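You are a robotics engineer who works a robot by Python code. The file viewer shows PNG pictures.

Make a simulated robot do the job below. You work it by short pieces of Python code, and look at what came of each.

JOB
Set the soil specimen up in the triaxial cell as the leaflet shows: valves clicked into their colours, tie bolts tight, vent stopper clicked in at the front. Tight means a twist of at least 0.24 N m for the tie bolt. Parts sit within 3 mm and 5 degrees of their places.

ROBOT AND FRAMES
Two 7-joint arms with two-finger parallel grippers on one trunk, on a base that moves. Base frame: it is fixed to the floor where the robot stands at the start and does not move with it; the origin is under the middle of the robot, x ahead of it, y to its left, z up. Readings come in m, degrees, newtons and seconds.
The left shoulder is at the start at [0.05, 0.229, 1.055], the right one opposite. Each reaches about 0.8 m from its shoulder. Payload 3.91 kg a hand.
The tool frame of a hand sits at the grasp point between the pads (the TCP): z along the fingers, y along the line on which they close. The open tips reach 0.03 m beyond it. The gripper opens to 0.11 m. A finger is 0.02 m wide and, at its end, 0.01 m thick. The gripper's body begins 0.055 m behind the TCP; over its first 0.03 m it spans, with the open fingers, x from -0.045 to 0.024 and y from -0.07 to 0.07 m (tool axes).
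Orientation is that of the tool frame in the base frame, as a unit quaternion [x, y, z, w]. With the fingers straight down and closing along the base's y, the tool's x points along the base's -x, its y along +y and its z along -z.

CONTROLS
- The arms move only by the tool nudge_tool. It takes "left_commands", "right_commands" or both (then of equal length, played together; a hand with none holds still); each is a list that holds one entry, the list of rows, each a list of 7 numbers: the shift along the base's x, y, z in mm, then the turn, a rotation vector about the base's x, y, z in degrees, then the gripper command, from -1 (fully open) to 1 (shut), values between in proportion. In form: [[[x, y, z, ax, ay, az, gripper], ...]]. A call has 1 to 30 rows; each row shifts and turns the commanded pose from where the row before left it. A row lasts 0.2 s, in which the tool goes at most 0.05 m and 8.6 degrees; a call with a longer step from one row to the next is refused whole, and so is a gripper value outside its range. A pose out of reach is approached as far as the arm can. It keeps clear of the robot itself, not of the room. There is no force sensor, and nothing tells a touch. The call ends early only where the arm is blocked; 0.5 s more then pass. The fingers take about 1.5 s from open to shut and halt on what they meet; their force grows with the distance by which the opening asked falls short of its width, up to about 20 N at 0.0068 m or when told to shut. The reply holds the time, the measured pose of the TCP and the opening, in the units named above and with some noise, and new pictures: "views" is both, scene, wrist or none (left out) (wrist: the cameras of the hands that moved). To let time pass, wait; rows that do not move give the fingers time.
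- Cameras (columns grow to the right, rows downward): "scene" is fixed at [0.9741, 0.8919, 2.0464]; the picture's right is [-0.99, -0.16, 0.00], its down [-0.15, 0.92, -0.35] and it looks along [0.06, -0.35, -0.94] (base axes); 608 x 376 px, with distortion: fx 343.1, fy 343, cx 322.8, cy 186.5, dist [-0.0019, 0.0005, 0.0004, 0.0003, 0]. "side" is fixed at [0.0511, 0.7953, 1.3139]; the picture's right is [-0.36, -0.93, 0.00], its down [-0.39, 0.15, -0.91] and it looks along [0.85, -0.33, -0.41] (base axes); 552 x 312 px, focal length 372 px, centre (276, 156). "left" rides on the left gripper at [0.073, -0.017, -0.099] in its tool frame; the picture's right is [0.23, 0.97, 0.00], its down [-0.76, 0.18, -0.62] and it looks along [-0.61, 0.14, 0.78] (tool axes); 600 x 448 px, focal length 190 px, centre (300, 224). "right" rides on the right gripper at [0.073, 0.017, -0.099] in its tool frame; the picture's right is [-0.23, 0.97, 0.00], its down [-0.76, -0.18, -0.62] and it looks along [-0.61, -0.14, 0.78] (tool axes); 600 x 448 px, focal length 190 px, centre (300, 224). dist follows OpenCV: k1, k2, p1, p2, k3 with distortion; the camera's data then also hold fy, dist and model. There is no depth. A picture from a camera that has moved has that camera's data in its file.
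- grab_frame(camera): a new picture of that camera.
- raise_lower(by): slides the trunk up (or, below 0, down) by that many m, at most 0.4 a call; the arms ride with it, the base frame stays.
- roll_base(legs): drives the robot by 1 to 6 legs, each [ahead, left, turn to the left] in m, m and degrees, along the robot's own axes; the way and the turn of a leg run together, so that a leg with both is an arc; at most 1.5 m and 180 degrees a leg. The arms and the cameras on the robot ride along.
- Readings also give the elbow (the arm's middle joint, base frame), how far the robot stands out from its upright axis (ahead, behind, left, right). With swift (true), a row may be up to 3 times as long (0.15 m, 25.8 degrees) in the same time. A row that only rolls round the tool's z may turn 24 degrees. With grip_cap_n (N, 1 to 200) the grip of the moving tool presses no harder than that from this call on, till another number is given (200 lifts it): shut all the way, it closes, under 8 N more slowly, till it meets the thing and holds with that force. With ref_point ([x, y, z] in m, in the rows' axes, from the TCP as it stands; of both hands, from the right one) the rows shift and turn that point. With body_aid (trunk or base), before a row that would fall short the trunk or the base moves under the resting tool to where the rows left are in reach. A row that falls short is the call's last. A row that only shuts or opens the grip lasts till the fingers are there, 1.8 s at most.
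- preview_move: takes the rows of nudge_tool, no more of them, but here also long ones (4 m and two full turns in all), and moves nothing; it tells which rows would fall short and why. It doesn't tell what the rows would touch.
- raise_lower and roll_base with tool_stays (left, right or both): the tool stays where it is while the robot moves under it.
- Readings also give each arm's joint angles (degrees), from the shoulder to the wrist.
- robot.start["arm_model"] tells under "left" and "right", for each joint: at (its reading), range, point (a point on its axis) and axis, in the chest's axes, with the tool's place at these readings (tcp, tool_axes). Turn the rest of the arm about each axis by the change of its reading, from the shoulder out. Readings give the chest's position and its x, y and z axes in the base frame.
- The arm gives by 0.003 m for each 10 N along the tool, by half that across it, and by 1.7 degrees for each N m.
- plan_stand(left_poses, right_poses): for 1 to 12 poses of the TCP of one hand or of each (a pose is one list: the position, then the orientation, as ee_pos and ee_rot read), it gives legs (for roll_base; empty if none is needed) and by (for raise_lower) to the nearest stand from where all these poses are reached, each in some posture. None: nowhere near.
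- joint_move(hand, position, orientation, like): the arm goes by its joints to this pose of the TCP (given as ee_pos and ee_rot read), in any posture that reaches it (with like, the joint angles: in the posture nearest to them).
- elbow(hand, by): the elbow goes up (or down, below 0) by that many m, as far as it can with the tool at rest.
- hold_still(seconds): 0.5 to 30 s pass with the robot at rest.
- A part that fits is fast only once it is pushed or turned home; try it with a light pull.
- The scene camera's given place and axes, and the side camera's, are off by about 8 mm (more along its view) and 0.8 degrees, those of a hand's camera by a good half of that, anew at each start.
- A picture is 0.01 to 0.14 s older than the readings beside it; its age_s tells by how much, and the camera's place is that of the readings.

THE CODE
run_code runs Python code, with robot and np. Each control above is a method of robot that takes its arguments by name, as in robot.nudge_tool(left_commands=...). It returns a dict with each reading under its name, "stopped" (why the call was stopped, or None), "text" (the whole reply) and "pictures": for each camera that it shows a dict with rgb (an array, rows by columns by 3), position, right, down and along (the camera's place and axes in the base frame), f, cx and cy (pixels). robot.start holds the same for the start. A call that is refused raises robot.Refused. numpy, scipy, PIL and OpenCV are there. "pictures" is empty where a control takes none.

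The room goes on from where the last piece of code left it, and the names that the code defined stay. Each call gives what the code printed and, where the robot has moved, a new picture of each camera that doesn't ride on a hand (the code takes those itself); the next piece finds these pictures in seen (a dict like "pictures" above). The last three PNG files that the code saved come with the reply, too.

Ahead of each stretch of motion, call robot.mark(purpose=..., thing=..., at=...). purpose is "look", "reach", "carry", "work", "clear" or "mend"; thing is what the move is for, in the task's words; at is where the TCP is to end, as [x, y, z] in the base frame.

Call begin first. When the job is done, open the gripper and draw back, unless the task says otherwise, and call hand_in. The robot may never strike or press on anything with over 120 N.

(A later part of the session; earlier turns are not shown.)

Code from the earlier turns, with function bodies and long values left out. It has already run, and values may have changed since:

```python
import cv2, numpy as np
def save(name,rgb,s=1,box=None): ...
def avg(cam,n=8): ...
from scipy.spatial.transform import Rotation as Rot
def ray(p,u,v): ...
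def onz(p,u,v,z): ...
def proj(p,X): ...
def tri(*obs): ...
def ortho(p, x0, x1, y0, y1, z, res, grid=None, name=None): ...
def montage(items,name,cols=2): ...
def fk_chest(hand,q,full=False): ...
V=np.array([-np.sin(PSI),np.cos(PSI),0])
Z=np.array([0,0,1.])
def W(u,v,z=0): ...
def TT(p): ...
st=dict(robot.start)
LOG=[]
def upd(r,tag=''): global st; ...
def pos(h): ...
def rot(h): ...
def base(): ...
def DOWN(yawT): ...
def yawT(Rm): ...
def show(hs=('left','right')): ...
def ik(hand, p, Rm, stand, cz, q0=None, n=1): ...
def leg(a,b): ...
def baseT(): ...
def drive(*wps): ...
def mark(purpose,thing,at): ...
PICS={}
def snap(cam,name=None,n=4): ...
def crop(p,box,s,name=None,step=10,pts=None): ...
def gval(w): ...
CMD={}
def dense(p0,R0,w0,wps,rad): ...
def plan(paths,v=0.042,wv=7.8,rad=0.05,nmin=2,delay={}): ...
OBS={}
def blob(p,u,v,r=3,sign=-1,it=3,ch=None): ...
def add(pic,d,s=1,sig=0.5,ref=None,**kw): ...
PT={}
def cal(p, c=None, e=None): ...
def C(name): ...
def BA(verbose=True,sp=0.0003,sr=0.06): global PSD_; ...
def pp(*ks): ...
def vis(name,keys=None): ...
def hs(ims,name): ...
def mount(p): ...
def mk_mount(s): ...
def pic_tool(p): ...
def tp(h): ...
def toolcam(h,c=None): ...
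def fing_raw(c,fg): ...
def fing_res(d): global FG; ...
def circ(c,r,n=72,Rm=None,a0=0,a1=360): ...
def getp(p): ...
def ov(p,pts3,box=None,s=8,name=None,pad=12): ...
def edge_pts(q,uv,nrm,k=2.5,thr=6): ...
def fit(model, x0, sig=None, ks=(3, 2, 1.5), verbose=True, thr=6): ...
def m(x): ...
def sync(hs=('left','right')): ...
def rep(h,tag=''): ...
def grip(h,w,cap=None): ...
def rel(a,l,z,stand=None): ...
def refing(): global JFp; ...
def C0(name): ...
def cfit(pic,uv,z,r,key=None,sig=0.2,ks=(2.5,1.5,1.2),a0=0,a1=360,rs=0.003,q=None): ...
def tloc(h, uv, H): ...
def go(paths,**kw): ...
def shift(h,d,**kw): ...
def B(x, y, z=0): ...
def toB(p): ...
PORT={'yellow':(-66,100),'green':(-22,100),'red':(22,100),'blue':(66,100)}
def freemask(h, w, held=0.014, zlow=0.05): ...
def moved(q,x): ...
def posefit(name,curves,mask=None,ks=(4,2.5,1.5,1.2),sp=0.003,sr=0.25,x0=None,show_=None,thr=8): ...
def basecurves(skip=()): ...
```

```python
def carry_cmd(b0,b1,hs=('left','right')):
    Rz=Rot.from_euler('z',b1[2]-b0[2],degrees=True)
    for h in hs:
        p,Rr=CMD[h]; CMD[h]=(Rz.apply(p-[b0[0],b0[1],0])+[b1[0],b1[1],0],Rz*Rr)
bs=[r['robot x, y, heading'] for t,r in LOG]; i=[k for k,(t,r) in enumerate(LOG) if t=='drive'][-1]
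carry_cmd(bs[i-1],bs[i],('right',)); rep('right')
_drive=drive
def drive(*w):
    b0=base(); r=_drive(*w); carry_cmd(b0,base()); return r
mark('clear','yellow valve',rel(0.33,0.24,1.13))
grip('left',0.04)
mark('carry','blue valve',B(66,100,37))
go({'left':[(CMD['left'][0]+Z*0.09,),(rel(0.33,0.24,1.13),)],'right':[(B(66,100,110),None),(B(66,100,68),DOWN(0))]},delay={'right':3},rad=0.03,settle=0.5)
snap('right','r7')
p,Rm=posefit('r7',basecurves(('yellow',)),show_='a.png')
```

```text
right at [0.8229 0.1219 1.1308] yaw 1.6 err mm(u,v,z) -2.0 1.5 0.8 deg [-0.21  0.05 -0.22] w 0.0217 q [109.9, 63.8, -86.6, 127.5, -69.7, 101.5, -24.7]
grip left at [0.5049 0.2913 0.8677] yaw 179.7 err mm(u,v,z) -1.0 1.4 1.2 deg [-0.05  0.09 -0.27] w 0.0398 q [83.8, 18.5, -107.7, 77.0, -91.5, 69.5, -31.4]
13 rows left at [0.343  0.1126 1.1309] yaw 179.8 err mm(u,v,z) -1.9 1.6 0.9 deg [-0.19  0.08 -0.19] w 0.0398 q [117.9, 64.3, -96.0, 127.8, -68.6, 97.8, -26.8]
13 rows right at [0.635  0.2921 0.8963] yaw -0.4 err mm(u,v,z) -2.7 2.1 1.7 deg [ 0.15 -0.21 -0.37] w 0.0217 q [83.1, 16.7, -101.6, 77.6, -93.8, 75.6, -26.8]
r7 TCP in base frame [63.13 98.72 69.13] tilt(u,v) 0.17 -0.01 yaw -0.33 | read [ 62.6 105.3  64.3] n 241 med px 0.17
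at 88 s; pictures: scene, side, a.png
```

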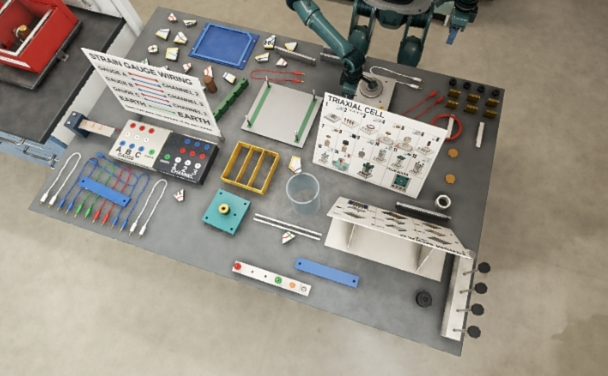

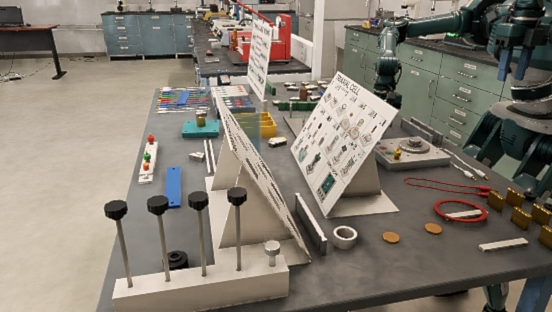

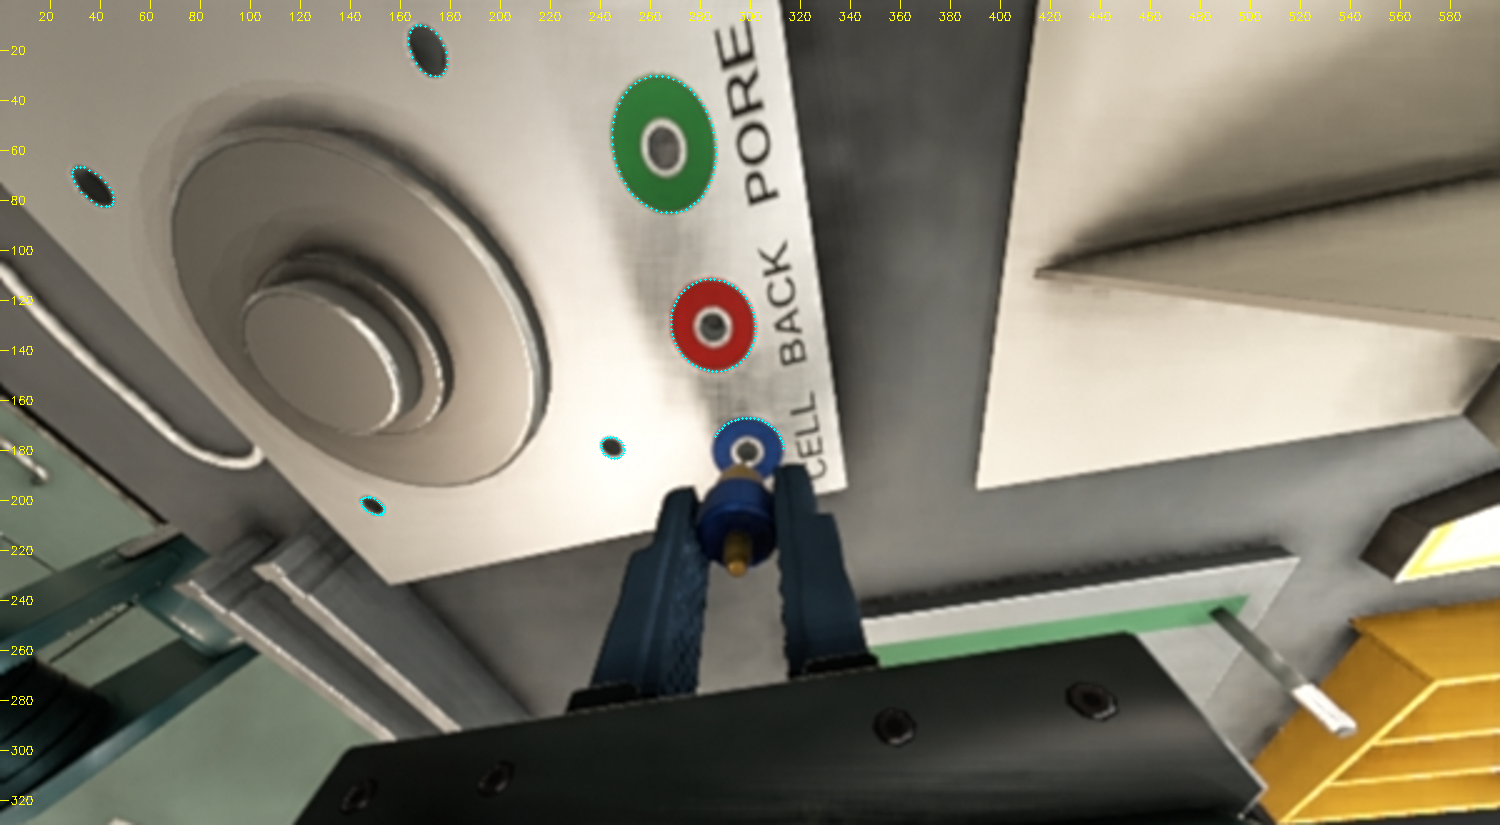

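```python
print('nipple',tloc('right',(294.6,227),-0.003)*1e3,'strip hole',tloc('right',OBS[('r5','hb')][:2],0.0724)*1e3)
def adopt(h,name):
    # take the picture's fit as the hand's present commanded place
    p,Rm=PICS[name]['ftcp']; CMD[h]=(p.copy(),CMD[h][1])
def press_valve(h,port,name,off,tag):
    adopt(h,name); d=CMD[h][1].apply([off[0],off[1],0]); xy=PORT[port]
    mark('work',port+' valve',B(*xy,37))
    go({h:[(B(*xy,55)-d,),(B(*xy,26)-d,)]},v=0.006,rad=0.003)
    snap(h,tag+'a'); p,_=posefit(tag+'a',basecurves(DONE+[port])); print('chest',st['chest axes'][2])
    return p
DONE=['yellow']
o1=tloc('right',(294.6,227),-0.003);o2=tloc('right',OBS[('r5','hb')][:2],0.0724)
press_valve('right','blue','r7',(o1+o2)[:2]/2,'r8')
hs([crop(PICS['r4'],(270,160,325,240),10),crop(PICS['r8a'],(270,160,325,240),10)],'a.png')
```

```text
nipple [ 1.7038 -0.0953 -3.    ] strip hole [ 1.797   1.0369 72.4   ]
9 rows right at [0.6355 0.2927 0.865 ] yaw -0.0 err mm(u,v,z) -4.0 3.2 12.4 deg [ 0.53  0.82 -0.03] w 0.0222 q [79.6, 16.2, -102.5, 74.9, -95.9, 71.6, -28.4]
r8a TCP in base frame [63.37 99.94 36.95] tilt(u,v) -0.85 0.42 yaw -0.16 | read [ 63.  105.9  33. ] n 183 med px 0.19
chest [-0.0011, -0.0016, 1.0]
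at 90 s; pictures: scene, side, a.png
```

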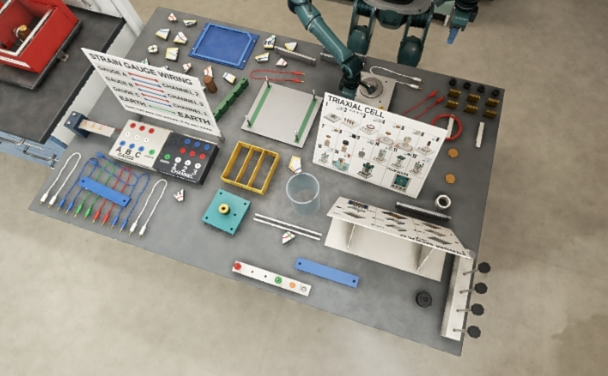

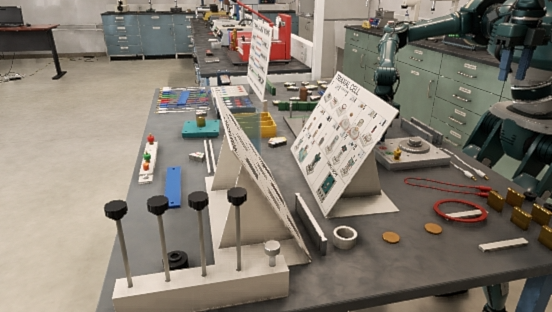

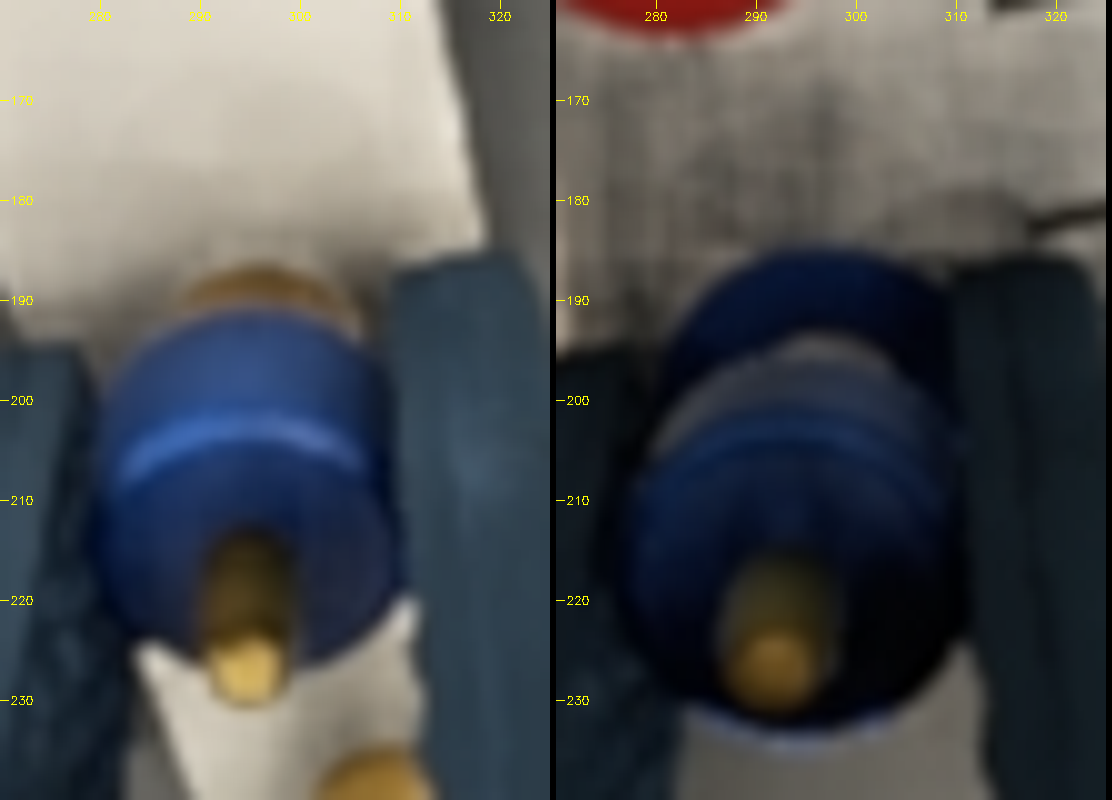

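```python
def bright(p,g=0.55):
    q=dict(p); q['rgb']=(255*(p['rgb']/255.)**g).astype(np.uint8); return q
p=snap('right','r8b',12); q=bright(PICS['r8a']['fit']); q['rgb']=bright(p)['rgb']
a=crop(q,(265,160,330,245),10); b=ov(q,[circ(B(66,100),0.01335),circ(B(66,100),0.0045,24)],(265,160,330,245),10)
c=ov(bright(PICS['r7']['fit']),[circ(B(66,100),0.01335),circ(B(66,100),0.0045,24)],(265,160,330,245),10)
hs([a,b,c],'a.png')
crop(bright(p,0.7),(0,0,600,330),2.5,'b.png',20);
```

```text
at 90 s; pictures: a.png, b.png
```

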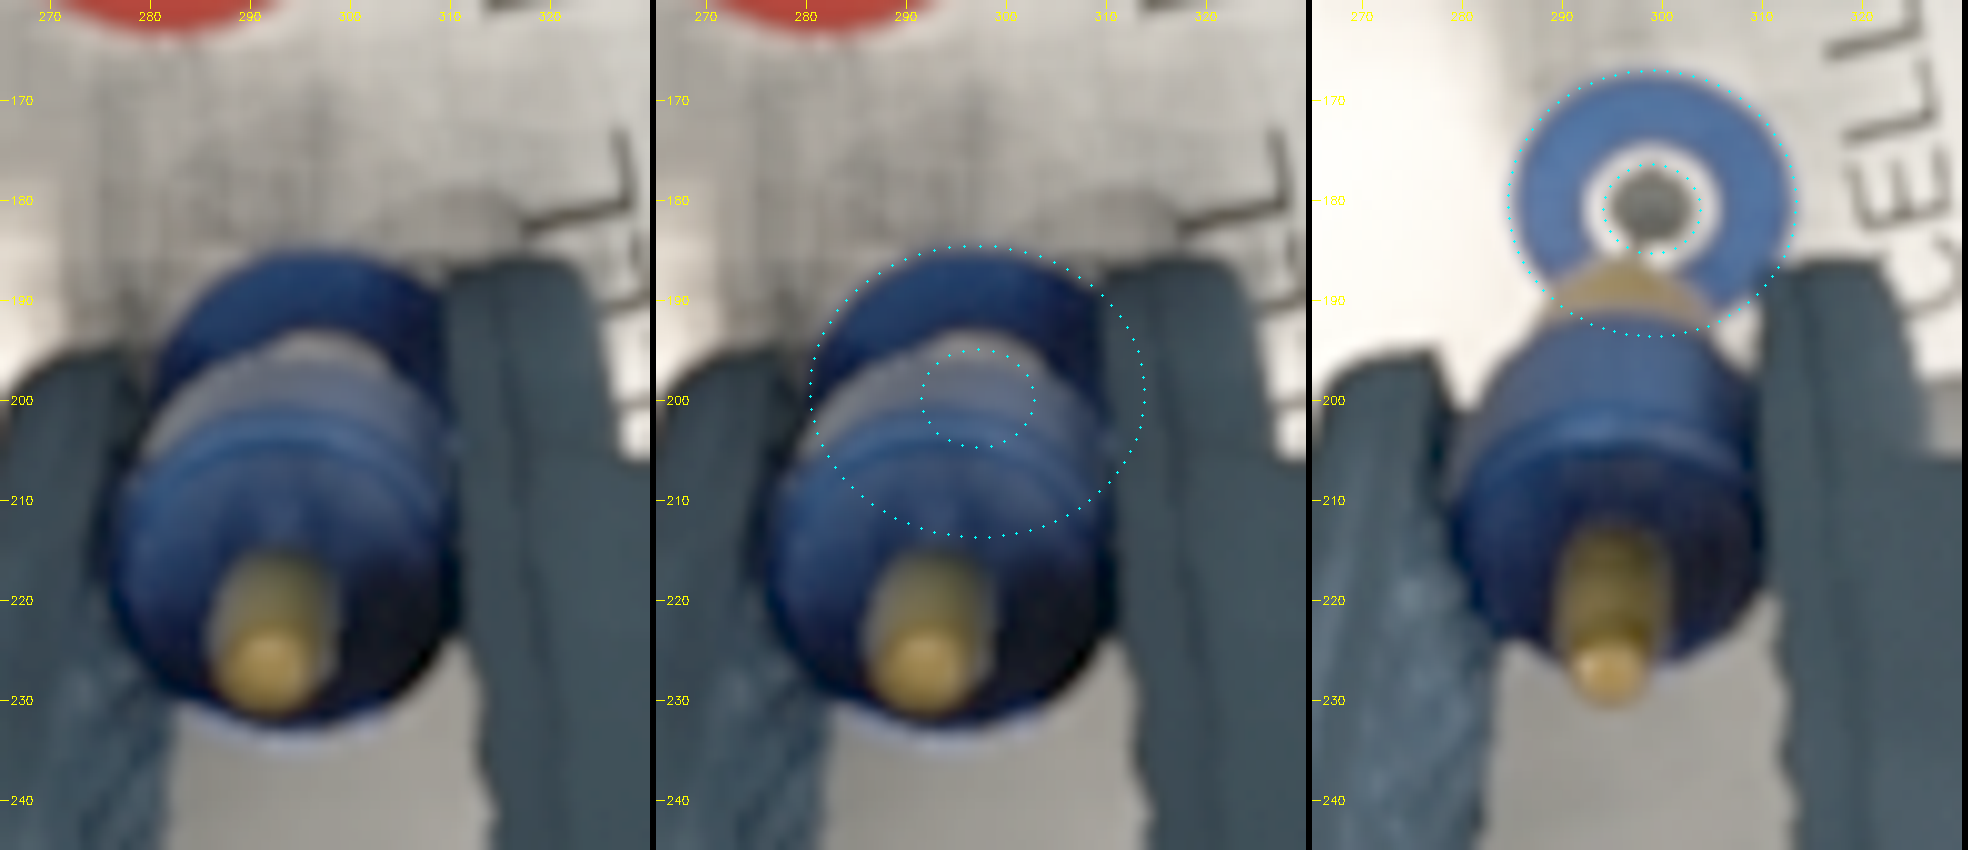

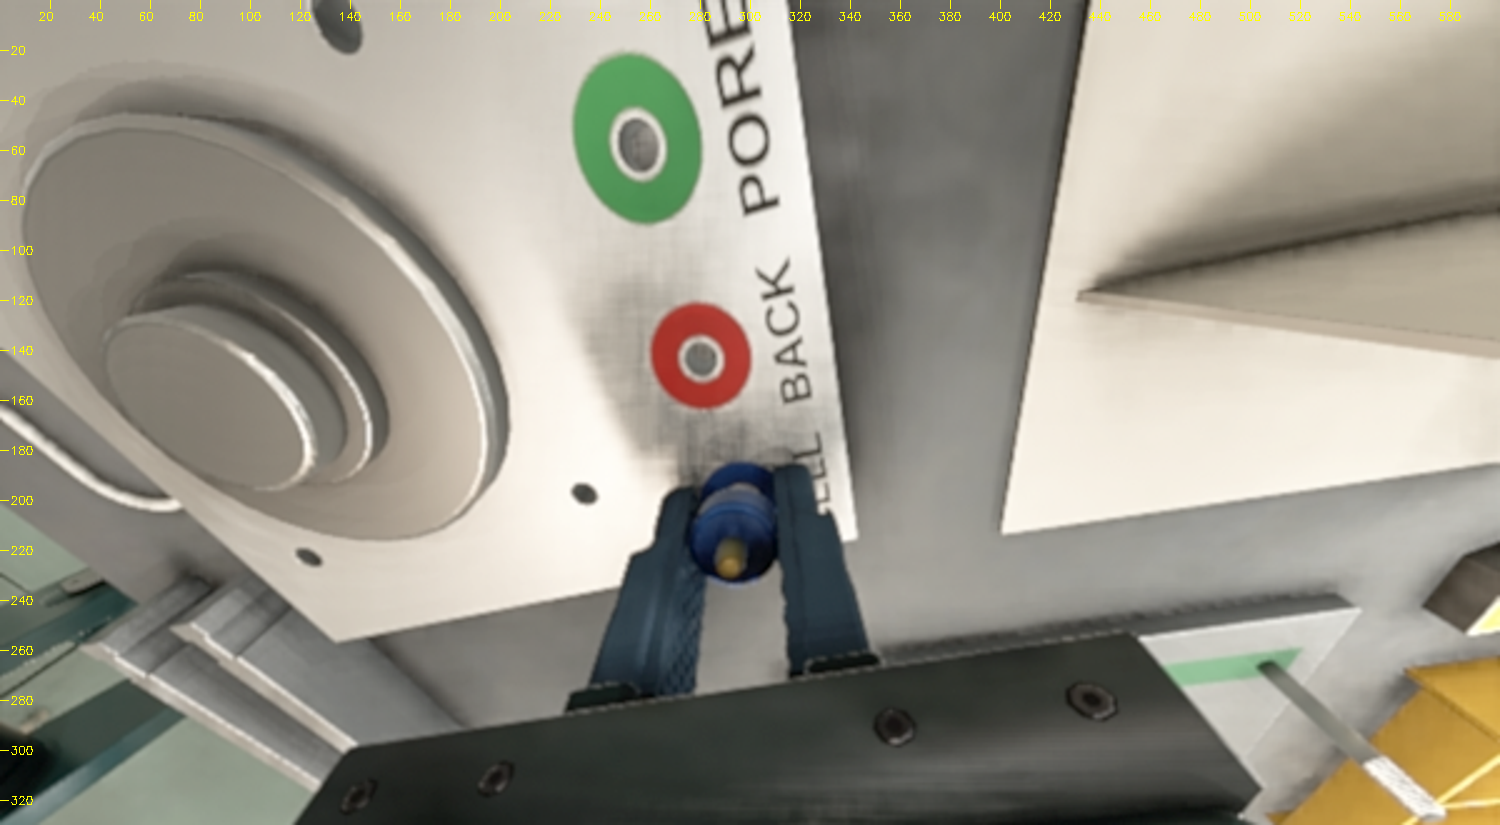

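```python
def tcirc(c,ax,r,n=48,a0=0,a1=360):
    ax=np.asarray(ax,float)/np.linalg.norm(ax); e1=np.array([1.,0,0]); e1=e1-ax*(e1@ax); e1/=np.linalg.norm(e1); e2=np.cross(ax,e1)
    a=np.radians(np.linspace(a0,a1,n,endpoint=(a1-a0<360))); return np.asarray(c)+r*(np.cos(a)[:,None]*e1+np.sin(a)[:,None]*e2)
def tpic(name,g=0.6):
    q=toolcam(PICS[name]['cam']); q['rgb']=bright(PICS[name],g)['rgb']; return q
def valve_model(q,x,full=False):
    # x: head centre x,y,z (tool), lean about y, lean about x
    ax=Rot.from_rotvec([x[4],x[3],0]).apply([0,0,1.]); c=np.array(x[:3]); s=-13 if q['cam']=='left' else 13
    m=[(q,tcirc(c-ax*0.0055,ax,0.0115,40,s+110,s+250)),(q,tcirc(c+ax*0.0058,ax,0.0115,40,s-60,s+60)),(q,tcirc(c-ax*0.0192,ax,0.0027,24)),(q,tcirc(c-ax*0.0072,ax,0.0035,16,s-70,s+70)),(q,tcirc(c-ax*0.0072,ax,0.0100,30,s-70,s+70))]
    if full: m+=[(q,tcirc(c+ax*0.0200,ax,0.0070,30,s-60,s+60)),(q,tcirc(c+ax*0.031,ax,0.003,16))]
    return m
ims=[]
for n,x0 in(('l8',[0,0,0.0167,0,0]),('r7',[0.0017,0,0.016,0,0]),('r8b',[0.004,0,0.008,-0.25,0])):
    q=tpic(n); x=fit(lambda x:valve_model(q,x),x0,[.005,.001,.005,.3,.02],ks=(2,1.5,1.2),thr=3)
    ax=Rot.from_rotvec([x[4],x[3],0]).apply([0,0,1.]); tip=x[:3]+ax*0.031
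    print(n,(x[:3]*1e3).round(1),np.degrees(x[3:]).round(1),'tip',(tip*1e3).round(1))
    ims.append(ov(q,[P for _,P in valve_model(q,x,True)],(270,170,325,240),10))
hs(ims,'a.png')
p,Rm=PICS['r8a']['ftcp']; print('tip in base frame',toB(p+Rm.apply(tip)))
```

```text
fit n [24, 37, 20, 16, 30] rms 0.84 sd [0.21 0.09 0.36 5.67 7.3 ]
l8 [ 1.4 -0.6 13.6] [3.1 1. ] tip [ 3.1 -1.2 44.5]
fit n [32, 39, 23, 16, 27] rms 0.76 sd [0.19 0.08 0.29 4.71 5.75]
r7 [ 0.4 -0.4 18. ] [ 2.4 -0.1] tip [ 1.7 -0.4 48.9]
fit n [40, 32, 21, 9, 23] rms 0.87 sd [0.18 0.08 0.26 4.68 4.99]
r8b [ 3.1 -0.2  9. ] [-11.4  -1.5] tip [-3.   0.6 39.4]
tip in base frame [ 65.7808 100.8478  -2.496 ]
at 90 s; pictures: a.png
```

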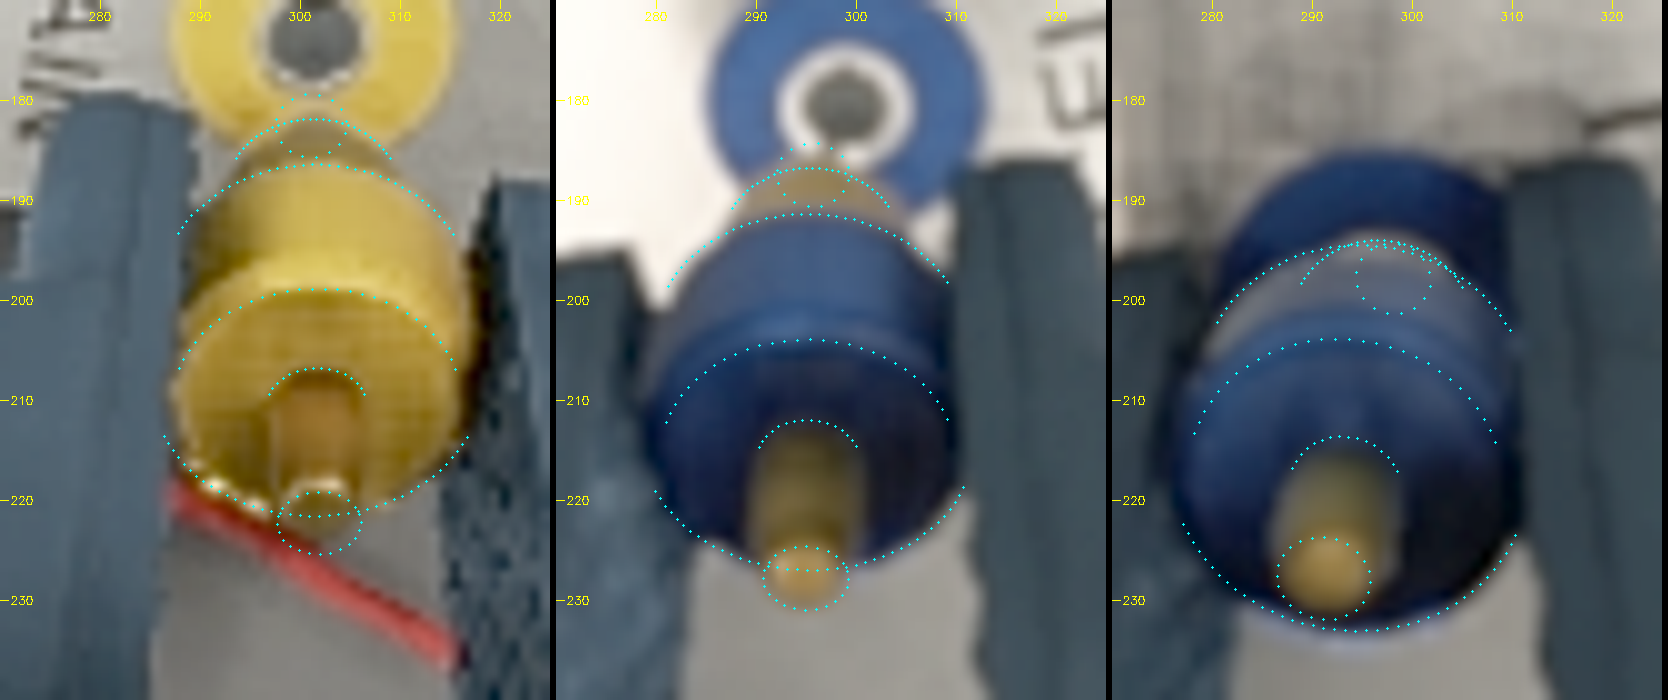

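```python
def vm(q,c,ax,g,s,sides=False):
    # g: r_head, z_headtop_edge, z_headbot, z_flat, r_flat, r_nip, z_nip, r_niptop
    m=[(q,tcirc(c+ax*g[1],ax,g[0],40,s+115,s+245)),(q,tcirc(c+ax*g[2],ax,g[0],40,s-55,s+55)),(q,tcirc(c+ax*g[6],ax,g[7],24,s+60,s+300)),(q,tcirc(c+ax*g[3],ax,g[5],16,s-70,s+70)),(q,tcirc(c+ax*g[3],ax,g[4],30,s-70,s+70))]
    return m
g0=np.array([0.0115,-0.0055,0.0058,-0.0072,0.0100,0.0035,-0.0192,0.0027])
def wpic(n):
    q=C(n); q['rgb']=bright(PICS[n],0.7)['rgb']; return q
qs={n:wpic(n) for n in('l2','l3','r2','r3')}
items=[('l2','green',0),('l2','blue',180),('l2','red',180),('l3','blue',180),('l3','yellow',180),('r2','blue',0),('r2','green',0),('r3','blue',0)]
def mdl(x):
    out=[]
    for i,(n,k,s) in enumerate(items):
        c=np.array([*(PT[k][:2]+x[8+2*i:10+2*i]),0.8350]); mm=vm(qs[n],c,-Z,x[:8],s+8)
        out+=mm if k!='green' or n!='l2' else [mm[0],mm[2]]
    return out
x=fit(mdl,np.r_[g0,np.zeros(16)],[.001,.002,.002,.002,.001,.001,.0003,.001]+[.001]*16,ks=(2,1.5,1.2),thr=3); print((x*1e3).round(2)); GV=x[:8]
ims=[ov(qs[n],[P for q,P in mdl(x) if q is qs[n]],b,10) for n,b in(('l3',(280,175,325,230)),('l3',(300,105,350,165)),('r3',(272,183,318,240)))]; hs(ims,'a.png')
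ims=[]
for n,x0 in(('l8',[0,0,0.0167,0]),('r4',[0.0017,0,0.016,0]),('r7',[0.0017,0,0.016,0]),('r8b',[0.004,0,0.008,-0.22])):
    q=tpic(n); s=-13 if n[0]=='l' else 13
    mm=lambda x:vm(q,np.array(x[:3]),Rot.from_rotvec([0,x[3],0]).apply([0,0,1.]),GV,s)
    x=fit(mm,x0,[.005,.001,.005,.3],ks=(2,1.5,1.2),thr=3)
    tip=x[:3]+Rot.from_rotvec([0,x[3],0]).apply([0,0,0.031])
    print(n,(x[:3]*1e3).round(1),np.degrees(x[3:]).round(1),'tip',(tip*1e3).round(1))
    ims.append(ov(q,[P for _,P in mm(x)],(272,178,322,238),9))
hs(ims,'b.png'); print('tip in base frame',toB(p+Rm.apply(tip)))
```

```text
fit n [40, 24, 40, 37, 24, 14, 30, 33, 37, 24, 16, 27, 40, 33, 24, 16, 29, 31, 40, 24, 16, 28, 40, 40, 24, 16, 23, 34, 31, 23, 16, 25, 33, 40, 20, 16, 24] rms 0.75 sd [0.04 0.28 0.32 0.29 0.05 0.05 0.24 0.03 0.05 0.05 0.06 0.05 0.19 0.07 0.07 0.05 0.19 0.06 0.11 0.07 0.19 0.1  0.18 0.09]
[ 11.35  -5.78   6.19  -8.03  11.66   3.23 -19.9    2.46   0.14   0.06   0.2    0.04   0.13  -0.07  -0.2   -0.11  -0.73  -0.14  -0.13   0.05  -0.17  -0.16
   0.27  -0.05]
fit n [34, 38, 19, 16, 18] rms 0.78 sd [0.2  0.07 0.34 5.66]
l8 [ 1.6 -0.7 13.3] [-1.7] tip [ 0.7 -0.7 44.3]
fit n [31, 40, 20, 16, 17] rms 0.72 sd [0.17 0.07 0.28 5.45]
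r4 [ 0.7 -0.3 17.4] [0.7] tip [ 1.  -0.3 48.4]
fit n [32, 38, 24, 11, 14] rms 0.82 sd [0.18 0.07 0.28 5.77]
r7 [ 0.3 -0.5 18.1] [1.2] tip [ 1.  -0.5 49.1]
fit n [40, 39, 17, 10, 26] rms 0.91 sd [0.17 0.07 0.24 4.86]
r8b [4.2 0.1 7.7] [-13.5] tip [-3.1  0.1 37.9]
tip in base frame [ 65.8854 100.3003  -0.9657]
at 90 s; pictures: a.png, b.png
```

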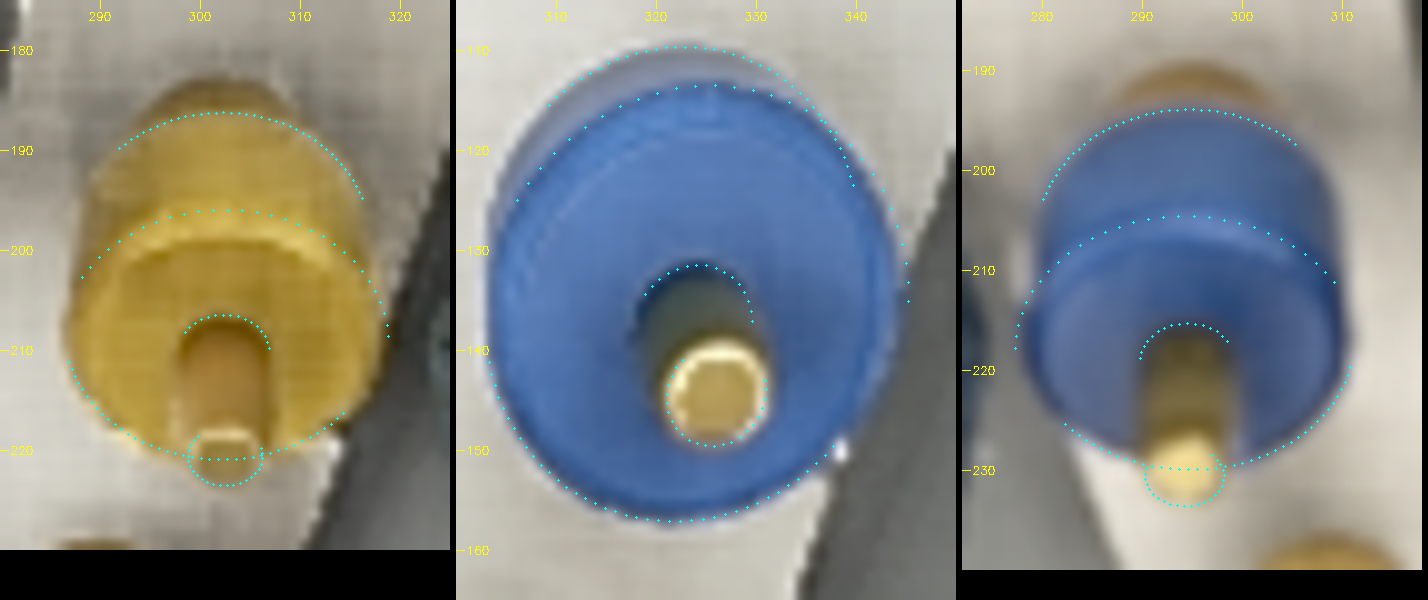

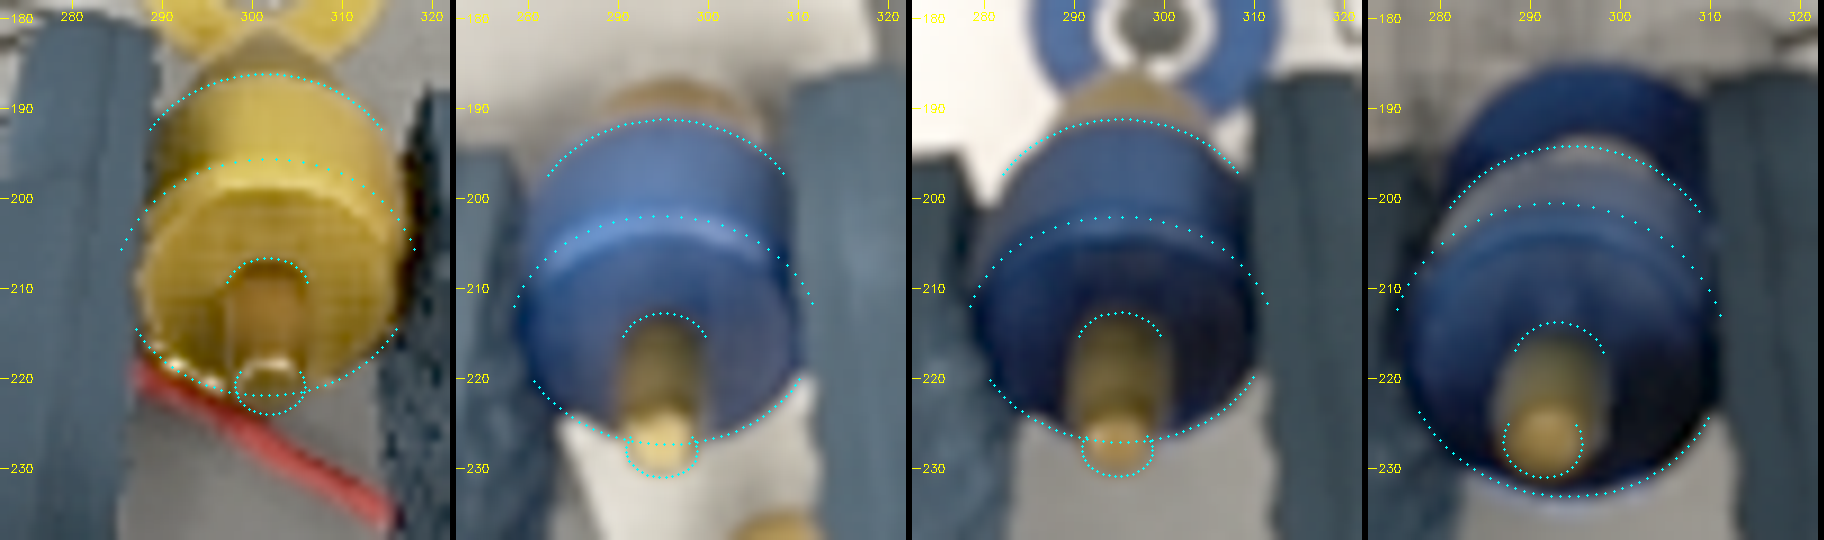

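```python
def vfit(n,x0,show=None):
    q=tpic(n); s=-13 if q['cam']=='left' else 13
    mm=lambda x:vm(q,np.array(x[:3]),Rot.from_rotvec([0,x[3],0]).apply([0,0,1.]),GV,s)
    x=fit(mm,x0,[.005,.001,.005,.3],ks=(3,2,1.5,1.2),thr=3)
    tip=x[:3]+Rot.from_rotvec([0,x[3],0]).apply([0,0,0.031]); p,Rm=PICS[n]['ftcp']
    print(n,'head',(x[:3]*1e3).round(1),'lean',np.degrees(x[3:]).round(1),'head in base',toB(p+Rm.apply(x[:3])).round(1),'tip in base',toB(p+Rm.apply(tip)).round(1))
    if show: hs([crop(q,(265,170,330,245),10),ov(q,[P for _,P in mm(x)],(265,170,330,245),10)],show)
    return x
mark('mend','blue valve',B(70.2,99.8,35))
go({'right':[(B(68.5,99.6,33),),(B(70.5,99.8,34.5),)]},v=0.003,settle=0.5)
snap('right','r9',8); posefit('r9',basecurves(DONE+['blue'])); print(st['chest axes'][2])
xv=vfit('r9',[0.004,0,0.008,-0.1],'a.png')
```

```text
5 rows right at [0.6409 0.2928 0.8656] yaw -0.1 err mm(u,v,z) -1.3 3.1 4.5 deg [ 0.1   0.52 -0.12] w 0.0218 q [79.8, 16.8, -102.5, 75.4, -95.7, 72.1, -28.5]
r9 TCP in base frame [ 68.61 100.    37.92] tilt(u,v) -0.40 0.06 yaw -0.25 | read [ 68.5 106.   33.6] n 173 med px 0.21
[-0.0005, -0.0006, 1.0]
fit n [37, 33, 21, 12, 26] rms 0.98 sd [0.2  0.08 0.27 5.02]
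r9 head [ 3.6 -0.5  8.2] lean [-6.3] head in base [64.9 99.6 29.7] tip in base [68.1 99.6 -1.1]
at 92 s; pictures: scene, side, a.png
```

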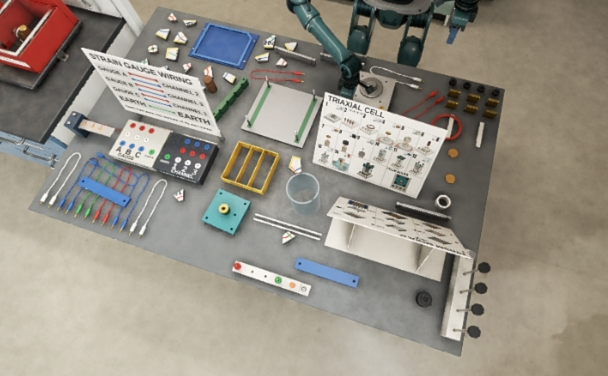

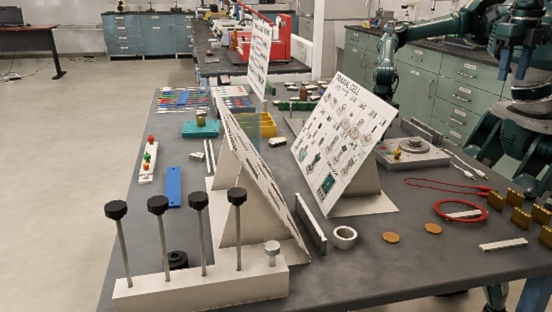

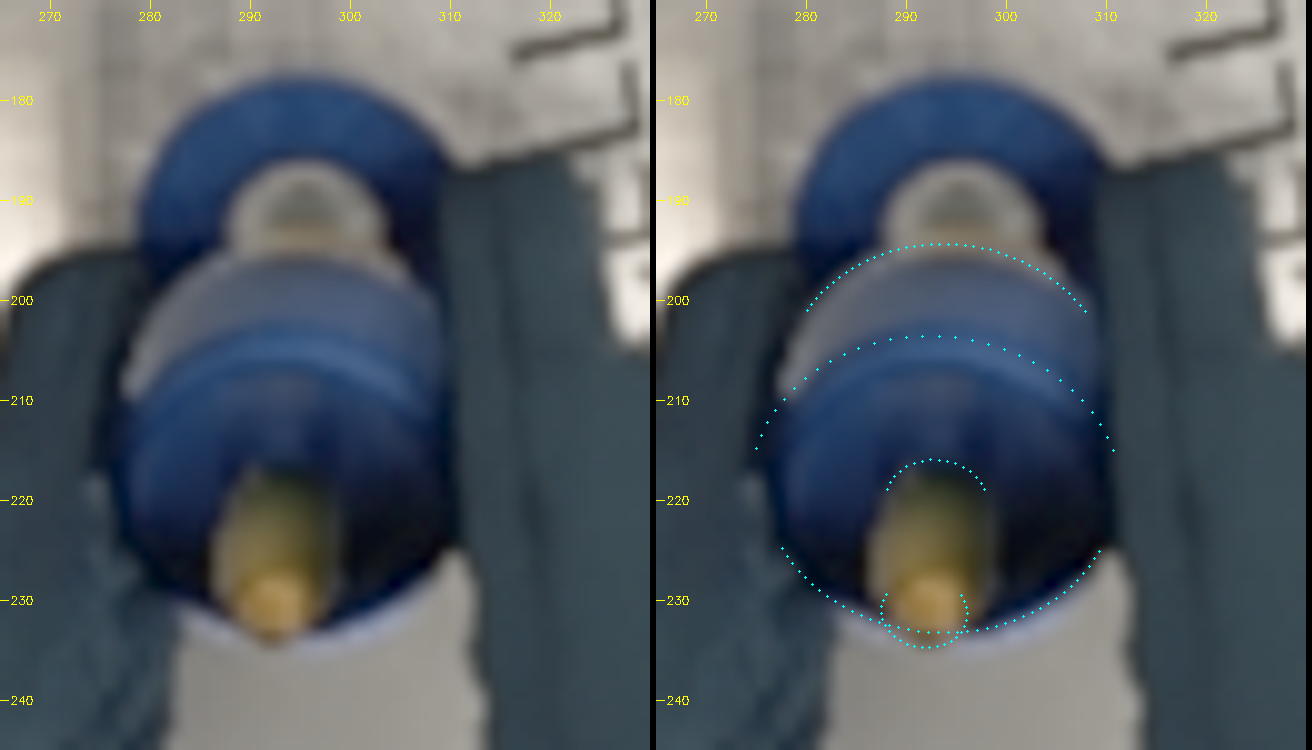

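```python
TIP=np.array([0.0003,-0.0003,0.0379])
Rt=Rot.from_rotvec(V*np.radians(6.0))*CMD['right'][1]
def at_tip(x,y,z,Rr,tip): return B(x,y,z)-Rr.apply(tip)
mark('mend','blue valve',at_tip(66,100,1.5,Rt,TIP))
go({'right':[(B(69,99.8,40.5),),(at_tip(66,100,2.0,Rt,TIP),Rt)]},v=0.004,wv=2.5,settle=0.5)
snap('right','r10',8); p,Rm=posefit('r10',basecurves(DONE+['blue'])); print(st['chest axes'][2],'tip',toB(p+Rm.apply(TIP)))
xv=vfit('r10',xv,'a.png')
```

```text
6 rows right at [0.643  0.291  0.8651] yaw -0.2 err mm(u,v,z) 1.0 0.7 -1.2 deg [-0.13  0.16 -0.14] w 0.0218 q [78.6, 20.4, -100.5, 77.7, -94.3, 68.5, -30.7]
r10 TCP in base frame [71.62 99.78 38.9 ] tilt(u,v) -6.08 -0.05 yaw -0.34 | read [ 70.  104.1  33.1] n 190 med px 0.18
[0.0, 0.0, 1.0] tip [67.3032 99.4647  1.2496]
fit n [39, 33, 15, 11, 24] rms 1.01 sd [0.2  0.08 0.28 5.24]
r10 head [ 3.1 -0.6  8.3] lean [-8.] head in base [67.6 99.3 30.9] tip in base [68.7 99.2 -0. ]
at 94 s; pictures: scene, side, a.png
```

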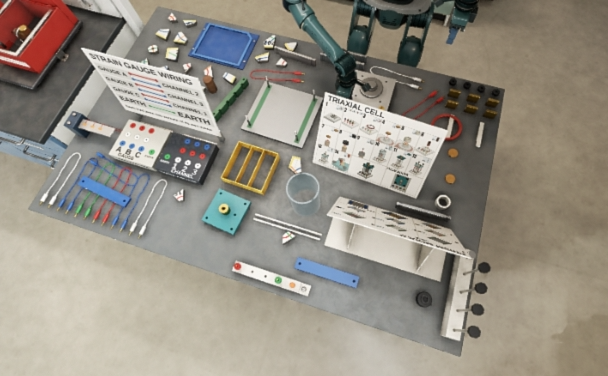

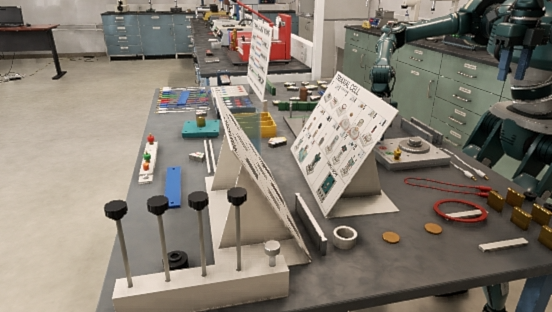

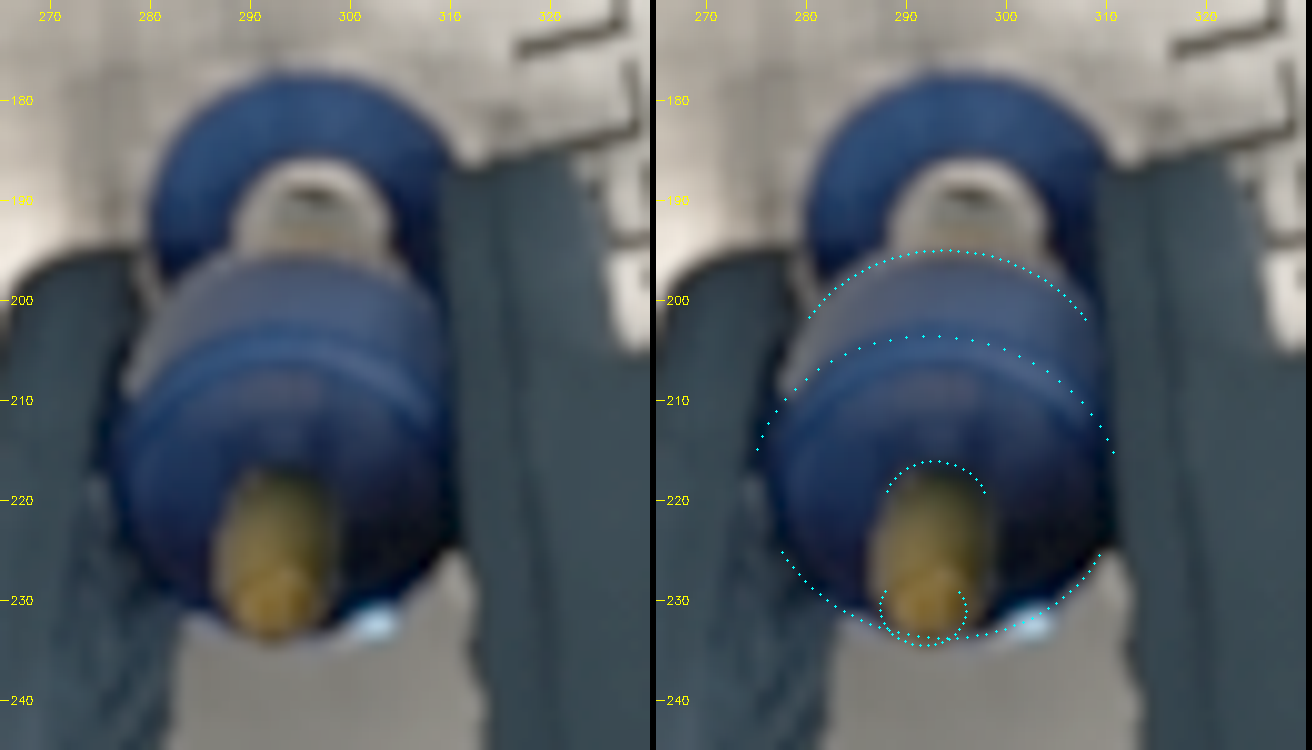

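```python
def Bd(x,y,z): return B(x,y,z)-B(0,0,0)
shift('right',Bd(-1.9,0.5,0),settle=0.5)
snap('right','r11',8); p,Rm=posefit('r11',basecurves(DONE+['blue'])); print('tip',toB(p+Rm.apply(TIP)))
xv=vfit('r11',xv,'a.png')
```

```text
2 rows right at [0.6409 0.2931 0.8661] yaw -0.3 err mm(u,v,z) 0.8 2.4 -0.1 deg [-0.03  0.07 -0.25] w 0.0218 q [78.6, 20.1, -100.4, 77.3, -94.3, 68.5, -30.6]
r11 TCP in base frame [ 69.52 100.27  38.95] tilt(u,v) -6.06 -0.03 yaw -0.34 | read [ 67.9 106.3  34.2] n 199 med px 0.16
tip [65.2047 99.9729  1.2929]
fit n [39, 33, 16, 11, 27] rms 1.01 sd [0.19 0.08 0.27 5.14]
r11 head [ 4.1 -0.3  7.4] lean [-7.] head in base [ 64.7 100.   32. ] tip in base [ 65.1 100.    1. ]
at 95 s; pictures: scene, side, a.png
```

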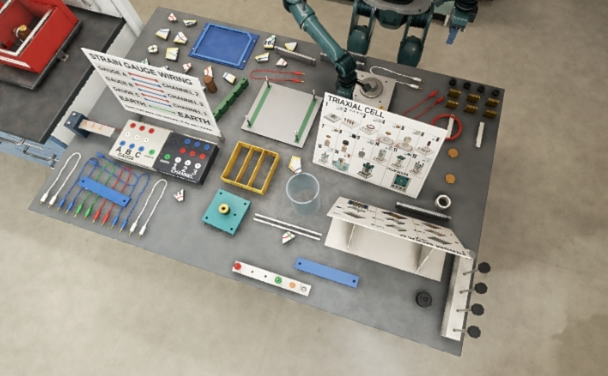

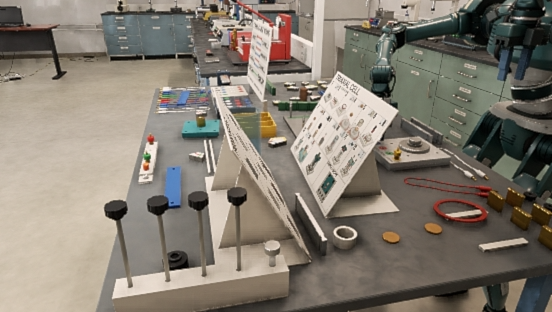

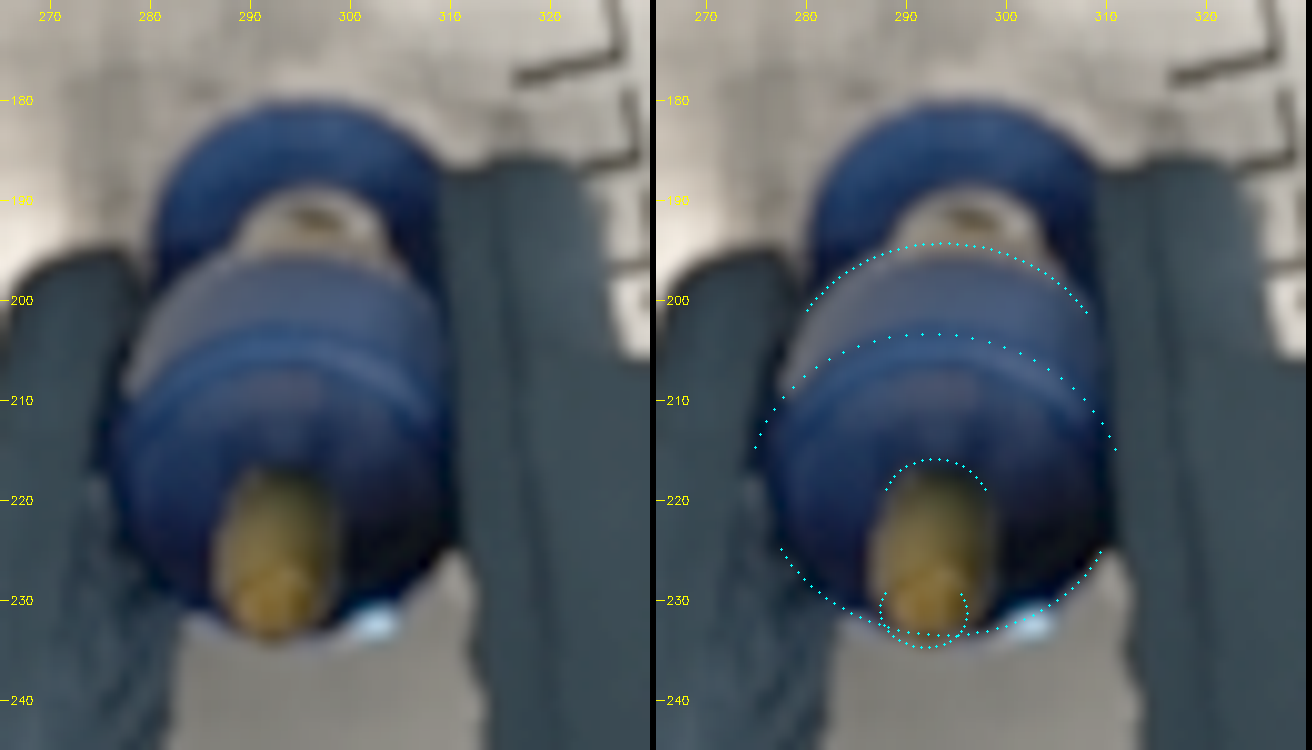

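```python
shift('right',Bd(0.3,0,-5.5),v=0.002,settle=0.5)
snap('right','r12',8); p,Rm=posefit('r12',basecurves(DONE+['blue'])); print('tip',toB(p+Rm.apply(TIP)),st['chest axes'][2])
xv=vfit('r12',xv,'a.png')
```

```text
5 rows right at [0.6407 0.2928 0.8627] yaw -0.2 err mm(u,v,z) 0.3 2.1 1.9 deg [-0.08  0.26 -0.18] w 0.0218 q [78.1, 20.0, -100.5, 76.9, -94.5, 68.1, -31.0]
r12 TCP in base frame [ 69.3  100.04  35.2 ] tilt(u,v) -6.22 -0.07 yaw -0.28 | read [ 67.7 106.   30.7] n 190 med px 0.18
tip [64.8816 99.7129 -2.4429] [-0.0002, -0.0004, 1.0]
fit n [38, 31, 21, 14, 26] rms 0.99 sd [0.19 0.08 0.27 5.22]
r12 head [ 4.1 -0.4  7.5] lean [-6.1] head in base [64.4 99.6 28.2] tip in base [64.4 99.6 -2.8]
at 97 s; pictures: scene, side, a.png
```

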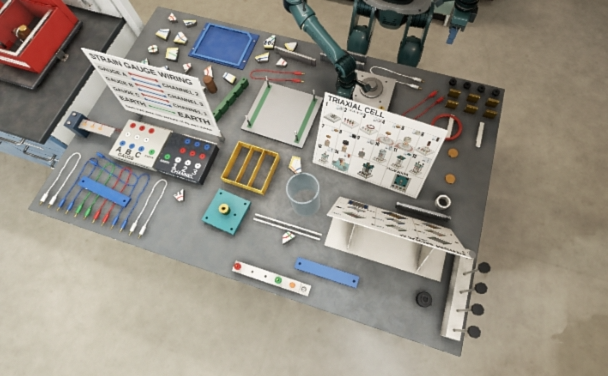

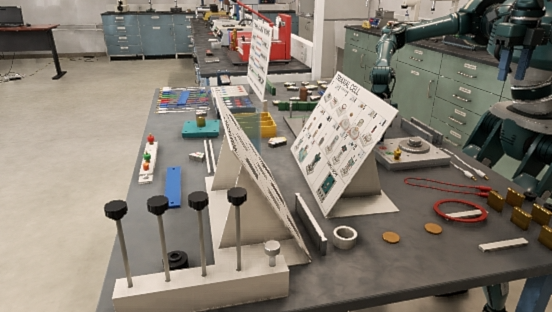

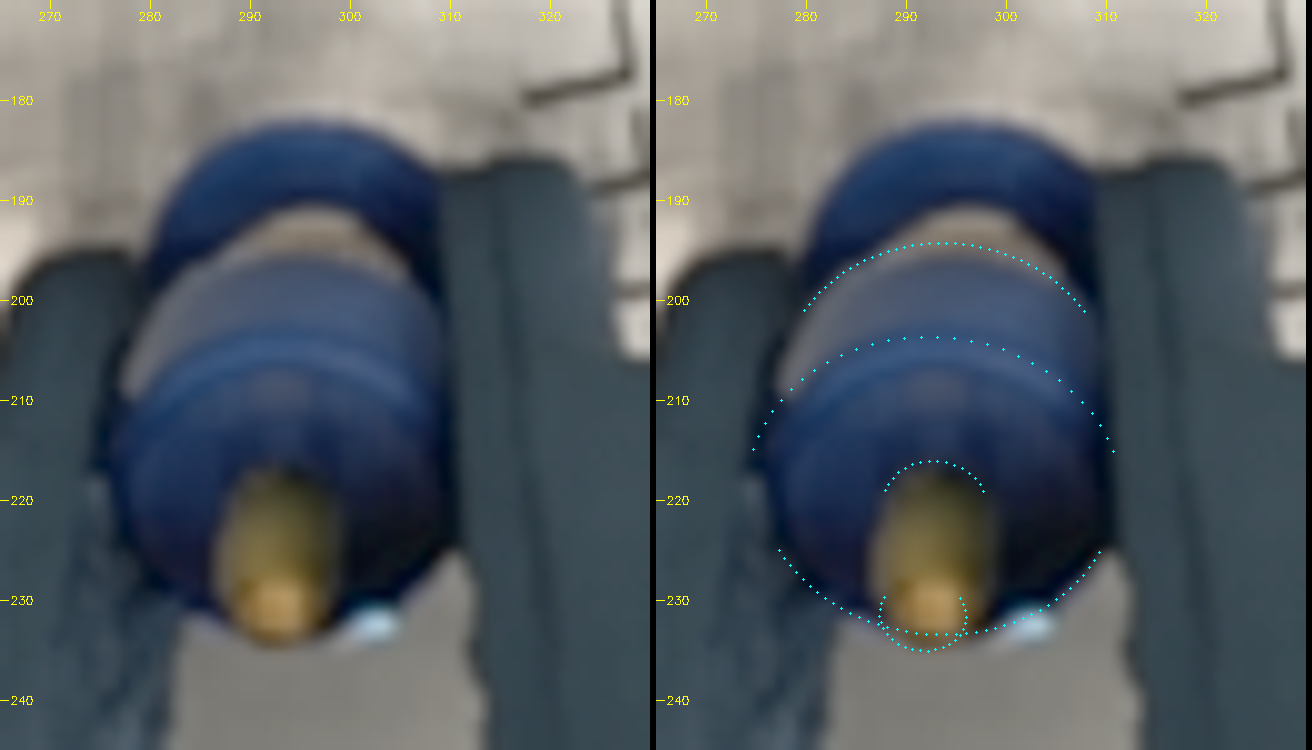

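```python
shift('right',Bd(0.5,0.2,-4.5),v=0.002,settle=0.5)
snap('right','r13',8); p,Rm=posefit('r13',basecurves(DONE+['blue'])); print('tip',toB(p+Rm.apply(TIP)),st['chest axes'][2])
xv=vfit('r13',xv,'a.png')
```

```text
4 rows right at [0.6408 0.2927 0.8603] yaw -0.2 err mm(u,v,z) -0.1 1.8 4.0 deg [ 0.1   0.46 -0.2 ] w 0.0218 q [77.8, 20.1, -100.5, 76.9, -94.7, 67.6, -31.1]
r13 TCP in base frame [69.47 99.94 32.66] tilt(u,v) -6.46 -0.04 yaw -0.27 | read [ 67.8 105.9  28.4] n 183 med px 0.18
tip [64.8922 99.6356 -4.9632] [-0.0004, -0.0005, 1.0]
fit n [39, 27, 22, 12, 27] rms 0.97 sd [0.2  0.08 0.27 5.09]
r13 head [ 4.3 -0.5  7.2] lean [-6.5] head in base [64.4 99.5 26. ] tip in base [64.4 99.5 -5. ]
at 98 s; pictures: scene, side, a.png
```

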